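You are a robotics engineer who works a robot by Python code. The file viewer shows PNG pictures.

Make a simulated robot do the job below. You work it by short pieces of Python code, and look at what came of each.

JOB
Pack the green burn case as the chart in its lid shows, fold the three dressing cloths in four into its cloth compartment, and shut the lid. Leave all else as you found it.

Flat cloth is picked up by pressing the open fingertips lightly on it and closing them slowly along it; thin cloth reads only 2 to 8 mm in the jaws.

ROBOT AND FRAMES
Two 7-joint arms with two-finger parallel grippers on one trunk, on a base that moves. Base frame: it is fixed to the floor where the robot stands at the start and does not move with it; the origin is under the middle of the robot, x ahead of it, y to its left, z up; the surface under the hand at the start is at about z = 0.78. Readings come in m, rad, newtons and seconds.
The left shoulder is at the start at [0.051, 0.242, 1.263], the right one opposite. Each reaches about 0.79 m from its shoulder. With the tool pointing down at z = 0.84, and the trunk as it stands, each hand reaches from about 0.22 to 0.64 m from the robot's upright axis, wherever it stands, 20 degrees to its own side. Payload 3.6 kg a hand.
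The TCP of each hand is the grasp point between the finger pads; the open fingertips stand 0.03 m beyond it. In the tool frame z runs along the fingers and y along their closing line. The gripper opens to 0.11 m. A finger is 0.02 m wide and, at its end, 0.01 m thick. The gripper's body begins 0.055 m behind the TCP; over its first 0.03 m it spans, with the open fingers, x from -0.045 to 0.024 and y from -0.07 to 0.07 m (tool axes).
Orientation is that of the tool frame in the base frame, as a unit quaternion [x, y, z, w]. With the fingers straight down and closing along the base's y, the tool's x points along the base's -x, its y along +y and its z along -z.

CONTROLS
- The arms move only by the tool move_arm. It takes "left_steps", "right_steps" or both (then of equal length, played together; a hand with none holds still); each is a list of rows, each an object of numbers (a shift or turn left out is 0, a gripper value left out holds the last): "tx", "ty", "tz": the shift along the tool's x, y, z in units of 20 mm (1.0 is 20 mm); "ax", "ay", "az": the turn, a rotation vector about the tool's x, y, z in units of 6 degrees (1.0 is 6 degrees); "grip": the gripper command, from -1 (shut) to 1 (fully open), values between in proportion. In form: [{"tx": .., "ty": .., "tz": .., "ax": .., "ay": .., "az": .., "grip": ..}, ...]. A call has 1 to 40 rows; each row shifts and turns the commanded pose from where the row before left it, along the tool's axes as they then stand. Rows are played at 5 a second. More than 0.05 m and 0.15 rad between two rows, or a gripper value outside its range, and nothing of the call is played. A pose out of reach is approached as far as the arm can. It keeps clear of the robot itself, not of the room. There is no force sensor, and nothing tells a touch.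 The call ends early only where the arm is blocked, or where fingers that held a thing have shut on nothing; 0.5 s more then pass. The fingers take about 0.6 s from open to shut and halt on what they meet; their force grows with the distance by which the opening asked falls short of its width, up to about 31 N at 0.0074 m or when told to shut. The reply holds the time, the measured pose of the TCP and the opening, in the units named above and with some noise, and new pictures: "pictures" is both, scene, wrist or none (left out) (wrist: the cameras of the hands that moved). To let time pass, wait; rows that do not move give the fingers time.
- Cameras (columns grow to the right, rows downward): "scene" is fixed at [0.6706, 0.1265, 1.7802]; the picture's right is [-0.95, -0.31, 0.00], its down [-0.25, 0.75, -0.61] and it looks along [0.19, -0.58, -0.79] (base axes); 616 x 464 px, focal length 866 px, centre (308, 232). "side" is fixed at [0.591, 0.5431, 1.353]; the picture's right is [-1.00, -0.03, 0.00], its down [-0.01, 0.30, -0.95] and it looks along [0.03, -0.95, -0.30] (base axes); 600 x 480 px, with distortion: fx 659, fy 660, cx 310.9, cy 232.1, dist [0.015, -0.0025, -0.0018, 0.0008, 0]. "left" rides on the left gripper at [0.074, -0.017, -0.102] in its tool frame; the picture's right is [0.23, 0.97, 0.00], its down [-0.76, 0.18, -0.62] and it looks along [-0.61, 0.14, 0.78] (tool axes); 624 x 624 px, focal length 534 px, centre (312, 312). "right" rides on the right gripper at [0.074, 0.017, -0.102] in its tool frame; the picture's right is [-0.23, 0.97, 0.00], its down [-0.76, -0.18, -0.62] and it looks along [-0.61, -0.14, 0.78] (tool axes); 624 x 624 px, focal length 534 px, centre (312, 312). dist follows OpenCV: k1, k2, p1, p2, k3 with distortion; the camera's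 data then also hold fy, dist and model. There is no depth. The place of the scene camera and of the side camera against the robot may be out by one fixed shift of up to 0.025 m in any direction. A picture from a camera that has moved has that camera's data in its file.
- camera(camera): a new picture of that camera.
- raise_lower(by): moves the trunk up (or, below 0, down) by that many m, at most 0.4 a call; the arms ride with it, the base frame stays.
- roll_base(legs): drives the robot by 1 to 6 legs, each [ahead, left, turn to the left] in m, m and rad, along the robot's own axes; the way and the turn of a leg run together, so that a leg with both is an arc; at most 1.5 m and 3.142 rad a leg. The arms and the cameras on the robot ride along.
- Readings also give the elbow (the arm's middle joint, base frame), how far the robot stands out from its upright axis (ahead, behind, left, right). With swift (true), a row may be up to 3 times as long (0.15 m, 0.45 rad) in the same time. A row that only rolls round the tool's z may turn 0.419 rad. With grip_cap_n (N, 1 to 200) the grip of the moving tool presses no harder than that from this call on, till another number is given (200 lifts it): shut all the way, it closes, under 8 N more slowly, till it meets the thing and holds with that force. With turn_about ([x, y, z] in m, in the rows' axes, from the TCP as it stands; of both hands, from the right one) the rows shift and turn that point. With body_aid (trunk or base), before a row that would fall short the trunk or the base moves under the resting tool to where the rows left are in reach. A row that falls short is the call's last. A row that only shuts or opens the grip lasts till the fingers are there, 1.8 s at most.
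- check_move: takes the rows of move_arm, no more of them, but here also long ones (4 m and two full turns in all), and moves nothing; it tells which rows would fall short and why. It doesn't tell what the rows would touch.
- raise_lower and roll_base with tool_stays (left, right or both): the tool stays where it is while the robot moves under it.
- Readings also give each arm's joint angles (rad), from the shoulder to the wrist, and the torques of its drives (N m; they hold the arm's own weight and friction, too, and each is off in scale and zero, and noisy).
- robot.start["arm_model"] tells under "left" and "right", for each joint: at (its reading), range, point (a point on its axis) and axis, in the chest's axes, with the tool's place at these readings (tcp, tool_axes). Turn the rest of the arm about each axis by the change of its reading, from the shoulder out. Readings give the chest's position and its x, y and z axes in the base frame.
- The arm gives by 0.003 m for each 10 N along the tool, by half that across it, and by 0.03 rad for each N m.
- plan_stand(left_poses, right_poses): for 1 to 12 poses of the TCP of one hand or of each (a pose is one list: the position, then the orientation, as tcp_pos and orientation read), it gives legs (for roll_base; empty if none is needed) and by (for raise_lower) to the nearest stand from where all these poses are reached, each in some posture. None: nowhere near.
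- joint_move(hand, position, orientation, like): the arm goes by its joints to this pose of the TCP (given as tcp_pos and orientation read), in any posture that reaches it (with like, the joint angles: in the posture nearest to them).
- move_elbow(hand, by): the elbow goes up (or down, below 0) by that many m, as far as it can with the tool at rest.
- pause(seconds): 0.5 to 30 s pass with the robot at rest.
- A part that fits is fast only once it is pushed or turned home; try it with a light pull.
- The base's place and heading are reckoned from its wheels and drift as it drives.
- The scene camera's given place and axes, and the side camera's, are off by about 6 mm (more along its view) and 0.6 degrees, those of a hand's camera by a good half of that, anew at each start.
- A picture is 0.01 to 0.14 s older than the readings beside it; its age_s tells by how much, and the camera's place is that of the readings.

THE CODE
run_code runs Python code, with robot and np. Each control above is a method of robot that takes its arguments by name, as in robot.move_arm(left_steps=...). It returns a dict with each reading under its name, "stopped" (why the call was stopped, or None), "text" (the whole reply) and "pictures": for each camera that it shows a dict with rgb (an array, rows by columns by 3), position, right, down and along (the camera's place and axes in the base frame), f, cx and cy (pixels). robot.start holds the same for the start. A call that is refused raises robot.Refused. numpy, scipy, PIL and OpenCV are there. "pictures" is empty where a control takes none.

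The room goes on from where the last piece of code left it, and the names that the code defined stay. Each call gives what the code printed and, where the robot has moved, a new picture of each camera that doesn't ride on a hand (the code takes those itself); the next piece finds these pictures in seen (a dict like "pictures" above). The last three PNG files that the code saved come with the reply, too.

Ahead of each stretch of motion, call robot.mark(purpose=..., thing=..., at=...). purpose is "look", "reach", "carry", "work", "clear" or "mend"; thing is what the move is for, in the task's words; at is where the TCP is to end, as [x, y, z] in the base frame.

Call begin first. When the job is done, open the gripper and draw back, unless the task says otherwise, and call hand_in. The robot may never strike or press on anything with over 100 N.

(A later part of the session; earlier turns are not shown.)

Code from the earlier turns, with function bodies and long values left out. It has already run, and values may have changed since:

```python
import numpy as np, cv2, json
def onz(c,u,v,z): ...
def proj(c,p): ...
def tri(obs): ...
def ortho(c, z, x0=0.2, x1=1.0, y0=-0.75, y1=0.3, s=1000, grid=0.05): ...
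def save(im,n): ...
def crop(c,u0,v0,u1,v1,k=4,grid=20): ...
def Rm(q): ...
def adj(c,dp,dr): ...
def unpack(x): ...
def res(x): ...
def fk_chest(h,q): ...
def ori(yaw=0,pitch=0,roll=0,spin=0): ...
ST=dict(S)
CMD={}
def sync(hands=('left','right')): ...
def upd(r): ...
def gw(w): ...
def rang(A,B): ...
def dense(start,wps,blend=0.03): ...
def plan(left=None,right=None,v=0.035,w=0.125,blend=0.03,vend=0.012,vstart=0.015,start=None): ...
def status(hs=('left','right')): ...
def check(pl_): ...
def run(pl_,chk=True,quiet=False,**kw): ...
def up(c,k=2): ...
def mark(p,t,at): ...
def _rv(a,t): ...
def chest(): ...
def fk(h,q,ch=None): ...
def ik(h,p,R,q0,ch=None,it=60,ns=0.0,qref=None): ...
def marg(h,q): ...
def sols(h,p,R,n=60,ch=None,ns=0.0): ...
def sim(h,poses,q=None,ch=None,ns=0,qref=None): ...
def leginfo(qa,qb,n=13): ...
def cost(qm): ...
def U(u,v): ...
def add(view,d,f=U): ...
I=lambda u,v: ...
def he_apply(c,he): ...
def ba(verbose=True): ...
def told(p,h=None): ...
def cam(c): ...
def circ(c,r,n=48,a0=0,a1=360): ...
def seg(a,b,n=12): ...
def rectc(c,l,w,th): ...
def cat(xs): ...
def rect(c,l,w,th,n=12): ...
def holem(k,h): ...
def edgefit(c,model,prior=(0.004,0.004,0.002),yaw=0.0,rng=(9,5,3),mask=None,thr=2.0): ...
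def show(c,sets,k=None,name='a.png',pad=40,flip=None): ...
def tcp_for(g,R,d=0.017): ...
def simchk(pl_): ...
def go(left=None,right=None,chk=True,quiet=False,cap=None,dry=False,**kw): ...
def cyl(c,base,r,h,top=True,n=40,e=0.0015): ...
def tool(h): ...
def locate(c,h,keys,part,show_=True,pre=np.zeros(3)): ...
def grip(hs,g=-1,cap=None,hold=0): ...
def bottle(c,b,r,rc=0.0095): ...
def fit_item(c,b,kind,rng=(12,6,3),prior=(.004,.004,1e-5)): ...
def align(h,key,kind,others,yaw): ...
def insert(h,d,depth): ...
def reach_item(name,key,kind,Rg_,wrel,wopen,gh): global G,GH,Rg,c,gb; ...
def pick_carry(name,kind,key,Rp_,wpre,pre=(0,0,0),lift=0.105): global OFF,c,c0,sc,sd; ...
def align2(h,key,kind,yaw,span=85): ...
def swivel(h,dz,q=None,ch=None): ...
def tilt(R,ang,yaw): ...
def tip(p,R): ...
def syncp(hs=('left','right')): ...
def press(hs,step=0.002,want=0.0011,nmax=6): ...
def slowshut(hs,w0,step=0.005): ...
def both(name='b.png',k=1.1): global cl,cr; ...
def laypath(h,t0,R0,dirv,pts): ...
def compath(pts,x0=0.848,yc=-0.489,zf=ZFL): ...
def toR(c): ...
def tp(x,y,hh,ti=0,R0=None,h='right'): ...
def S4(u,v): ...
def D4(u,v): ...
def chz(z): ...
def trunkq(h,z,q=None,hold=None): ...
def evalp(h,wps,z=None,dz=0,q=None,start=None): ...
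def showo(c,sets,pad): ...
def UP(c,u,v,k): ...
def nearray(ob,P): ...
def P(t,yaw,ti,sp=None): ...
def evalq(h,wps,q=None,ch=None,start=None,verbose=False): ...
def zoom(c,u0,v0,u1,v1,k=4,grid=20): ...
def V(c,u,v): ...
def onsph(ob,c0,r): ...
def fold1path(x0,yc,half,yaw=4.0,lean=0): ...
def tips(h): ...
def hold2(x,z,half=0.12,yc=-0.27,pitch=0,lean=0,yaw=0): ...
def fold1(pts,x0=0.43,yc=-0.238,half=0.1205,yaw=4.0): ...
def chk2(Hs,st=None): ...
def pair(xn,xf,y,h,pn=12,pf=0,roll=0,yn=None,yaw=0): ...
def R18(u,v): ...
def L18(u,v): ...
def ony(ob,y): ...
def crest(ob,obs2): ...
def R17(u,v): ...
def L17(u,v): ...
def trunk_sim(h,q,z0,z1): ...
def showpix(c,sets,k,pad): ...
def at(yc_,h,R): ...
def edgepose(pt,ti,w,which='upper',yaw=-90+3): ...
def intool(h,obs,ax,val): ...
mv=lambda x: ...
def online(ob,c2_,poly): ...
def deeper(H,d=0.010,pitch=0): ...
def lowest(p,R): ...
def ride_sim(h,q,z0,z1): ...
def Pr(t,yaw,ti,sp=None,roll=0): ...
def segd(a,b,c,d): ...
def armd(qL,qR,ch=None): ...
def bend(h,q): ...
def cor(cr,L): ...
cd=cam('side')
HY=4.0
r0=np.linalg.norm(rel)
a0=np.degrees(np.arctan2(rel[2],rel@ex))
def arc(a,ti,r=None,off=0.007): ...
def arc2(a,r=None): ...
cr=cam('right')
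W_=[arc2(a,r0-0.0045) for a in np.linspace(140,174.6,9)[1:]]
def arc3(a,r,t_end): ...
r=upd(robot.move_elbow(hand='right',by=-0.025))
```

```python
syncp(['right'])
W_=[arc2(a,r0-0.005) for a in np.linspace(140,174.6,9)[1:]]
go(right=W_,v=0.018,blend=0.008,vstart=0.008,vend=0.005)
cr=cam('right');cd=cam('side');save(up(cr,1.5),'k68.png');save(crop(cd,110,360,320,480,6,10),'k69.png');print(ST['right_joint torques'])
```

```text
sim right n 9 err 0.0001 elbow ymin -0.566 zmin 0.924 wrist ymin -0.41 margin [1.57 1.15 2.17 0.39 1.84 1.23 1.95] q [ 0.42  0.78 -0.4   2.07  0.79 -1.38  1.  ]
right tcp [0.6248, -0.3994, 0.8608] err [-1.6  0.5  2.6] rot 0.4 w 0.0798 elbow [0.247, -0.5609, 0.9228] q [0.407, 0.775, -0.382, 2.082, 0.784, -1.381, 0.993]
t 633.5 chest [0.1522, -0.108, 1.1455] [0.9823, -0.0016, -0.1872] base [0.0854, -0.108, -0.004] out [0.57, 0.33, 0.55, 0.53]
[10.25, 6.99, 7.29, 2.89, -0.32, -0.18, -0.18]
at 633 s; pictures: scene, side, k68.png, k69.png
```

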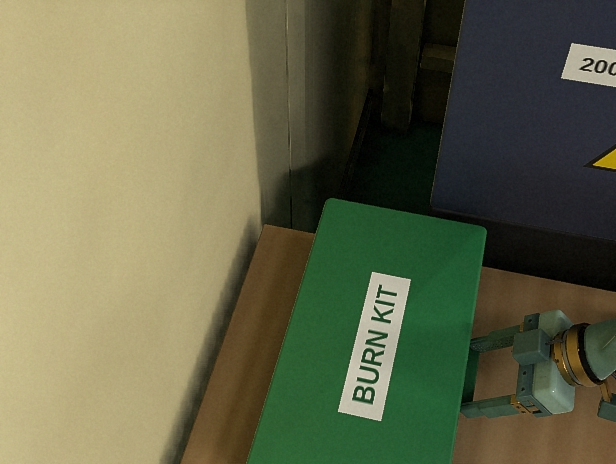

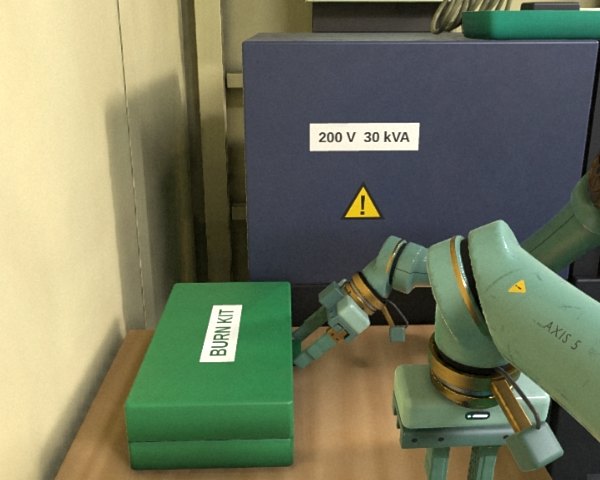

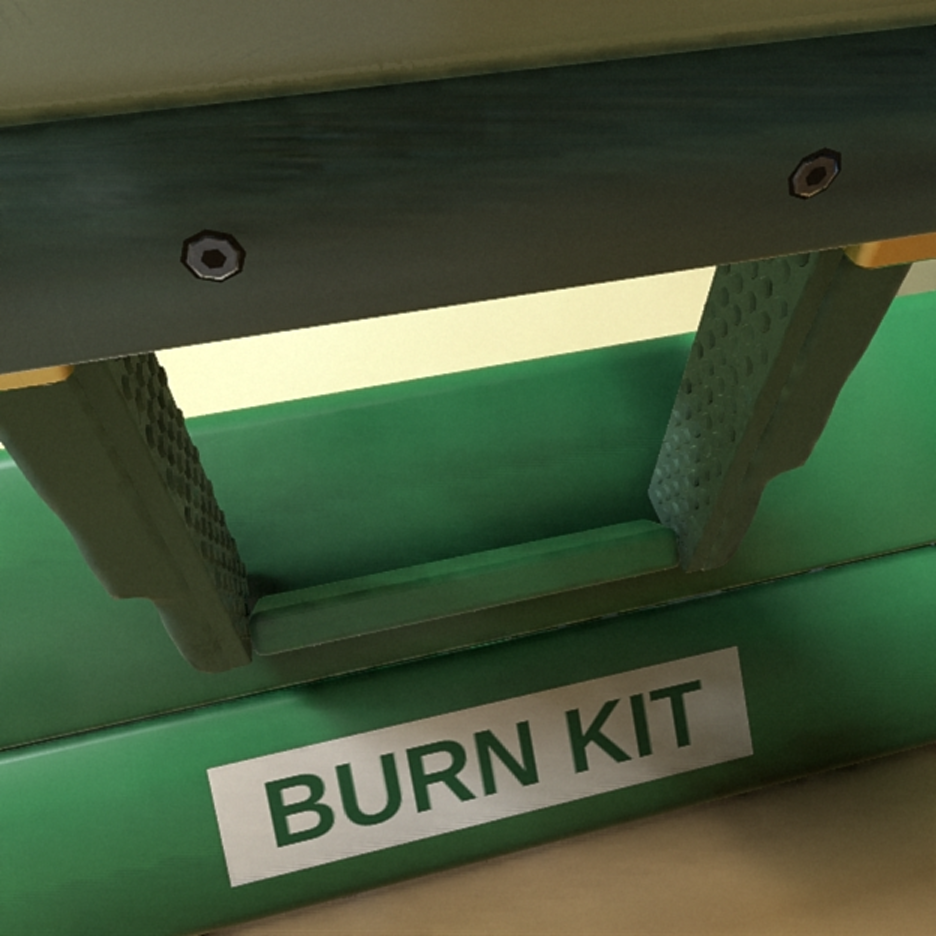

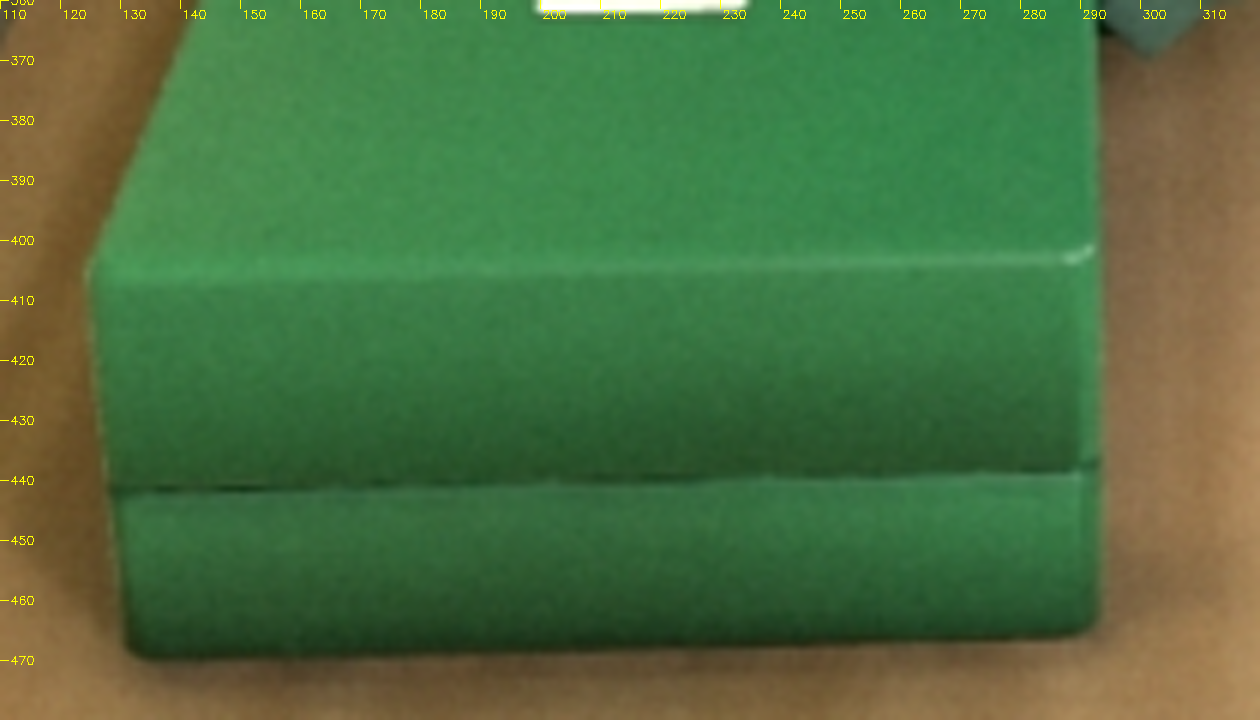

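```python
t_=tips('right')
W_=[P(t_+[-0.022,0,0.022],HY,45),P([0.565,-0.33,0.94],HY,28)]
evalq('right',W_)
mark('clear','lid of the burn case',W_[-1][0])
grip('right',gw(0.10),cap=200)
go(right=[w+(gw(0.10),) for w in W_],v=0.025)
cr=cam('right');cd=cam('side');save(up(cr,1.5),'k70.png');save(crop(cd,110,270,320,480,5,10),'k71.png')
```

```text
right err 0.0001 elbow min [ 0.247 -0.57   0.928] end [ 0.346 -0.556  0.984] wrist ymin -0.409 marg [1.56 1.16 1.94 0.18 1.09 0.45 1.16] q [ 0.92  0.77 -0.62  2.33  1.77 -2.41  1.85]
grip [0.0999] t 634.1 None
 sim right n 7 err 0.0 elbow ymin -0.57 zmin 0.927 wrist ymin -0.409 margin [1.56 1.17 1.94 0.18 1.09 0.45 1.16] q [ 0.93  0.78 -0.63  2.33  1.77 -2.41  1.85]
right tcp [0.5487, -0.3315, 0.9692] err [-2.3 -0.5  2.7] rot 0.3 w 0.0999 elbow [0.348, -0.563, 0.9951] q [0.967, 0.805, -0.663, 2.339, 1.782, -2.386, 1.861]
t 635.8 chest [0.1523, -0.1081, 1.1454] [0.9823, -0.0018, -0.1874] base [0.0853, -0.108, -0.004] out [0.49, 0.33, 0.55, 0.53]
at 636 s; pictures: scene, side, k70.png, k71.png
```

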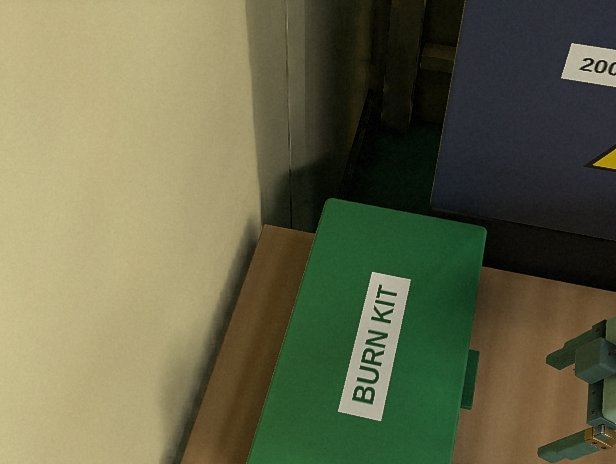

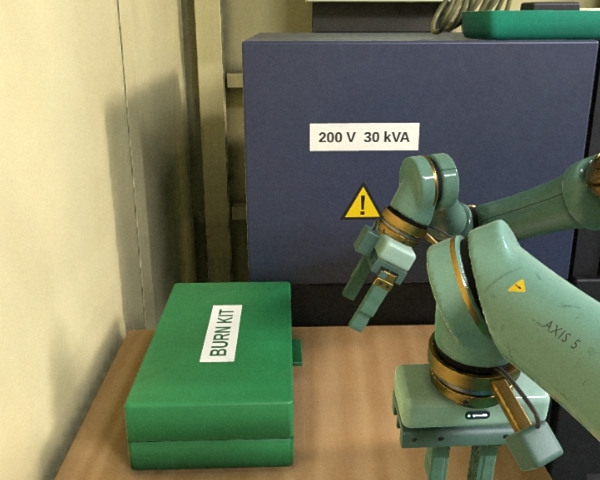

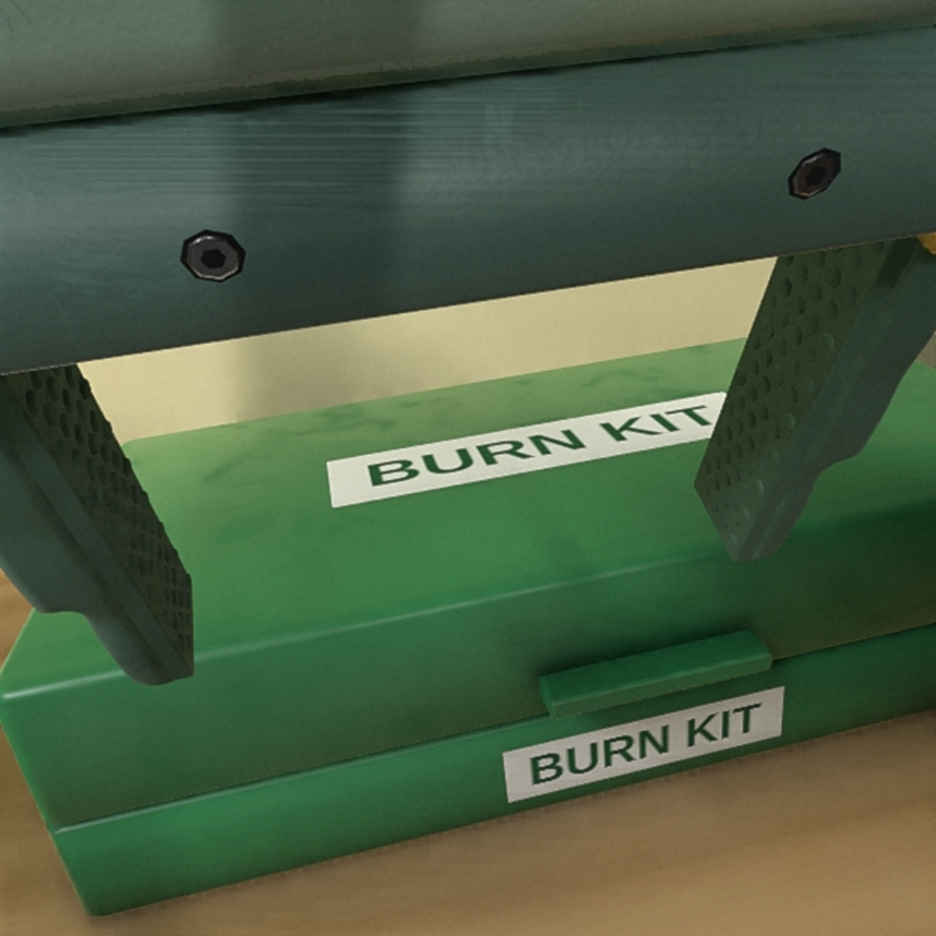

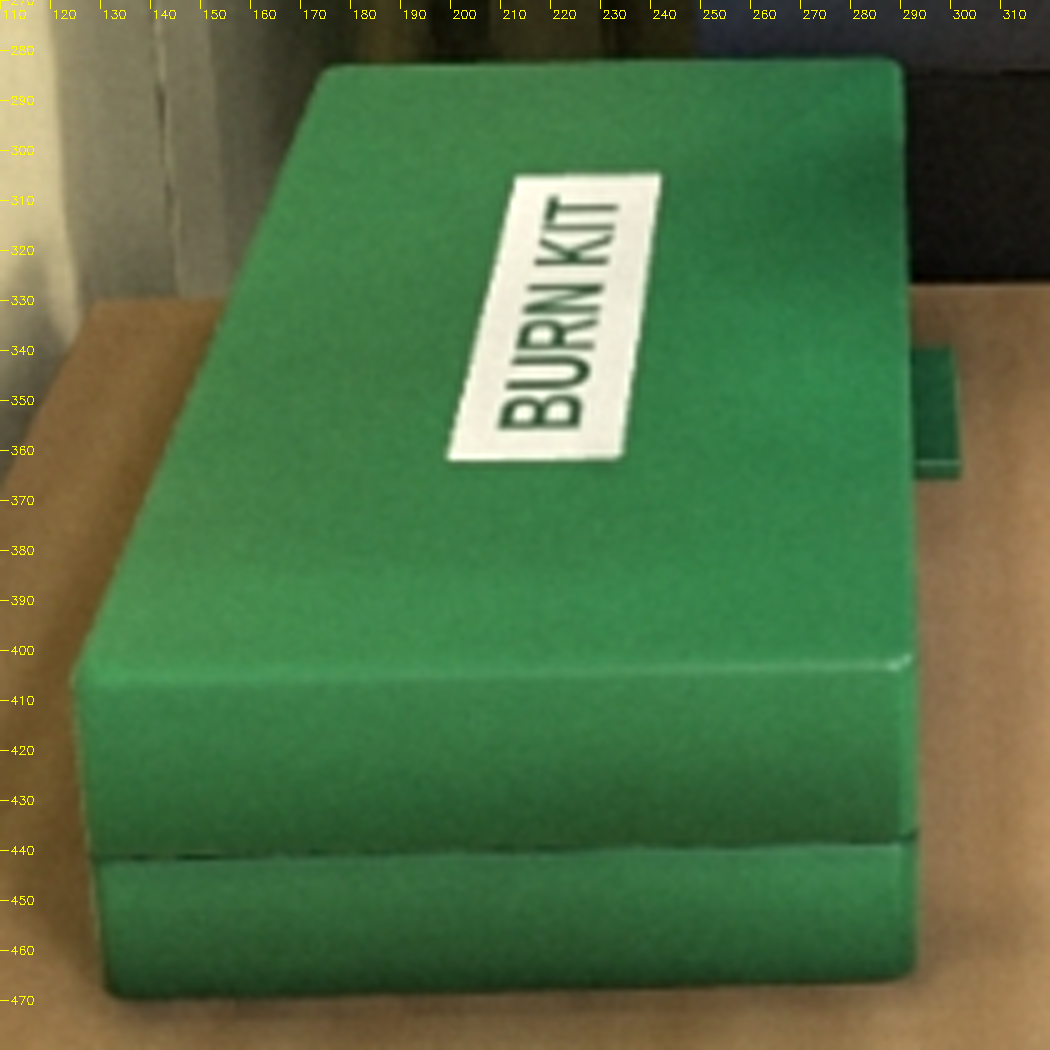

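```python
mark('clear','burn case',ST['left_tcp_pos'])
grip('left',1.0);status()
```

```text
grip [0.1098] t 636.8 None
left tcp [0.4897, 0.0906, 0.9909] err [ 0.6  0.9 -0.5] rot 0.2 w 0.1098 elbow [0.36, 0.383, 1.162] q [1.861, 1.018, -1.557, 2.229, 2.262, -1.745, 0.267]
right tcp [0.549, -0.3317, 0.969] err [-2.  -0.7  2.5] rot 0.4 w 0.0999 elbow [0.348, -0.563, 0.9951] q [0.967, 0.805, -0.661, 2.337, 1.782, -2.384, 1.857]
t 636.8 chest [0.1523, -0.1083, 1.1454] [0.9823, -0.0017, -0.1874] base [0.0853, -0.108, -0.004] out [0.49, 0.33, 0.55, 0.53]
at 637 s; pictures: scene, side
```

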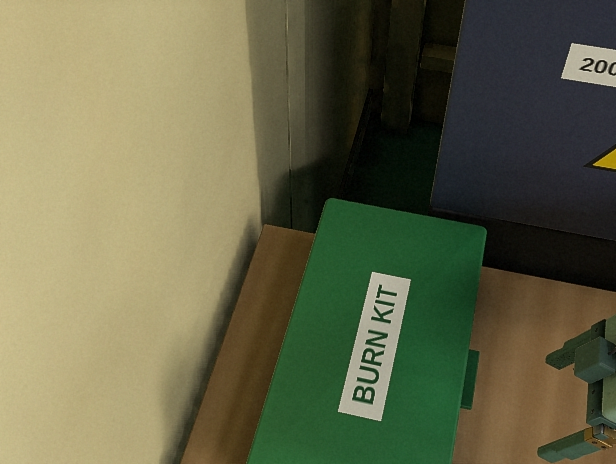

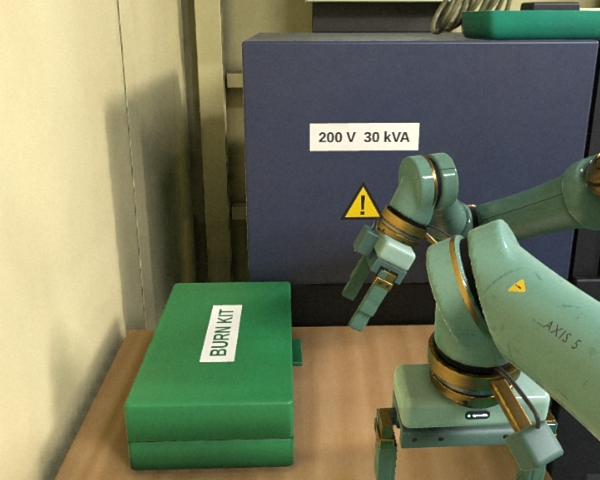

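Request:
hand_in()

```text
Handed in.
```

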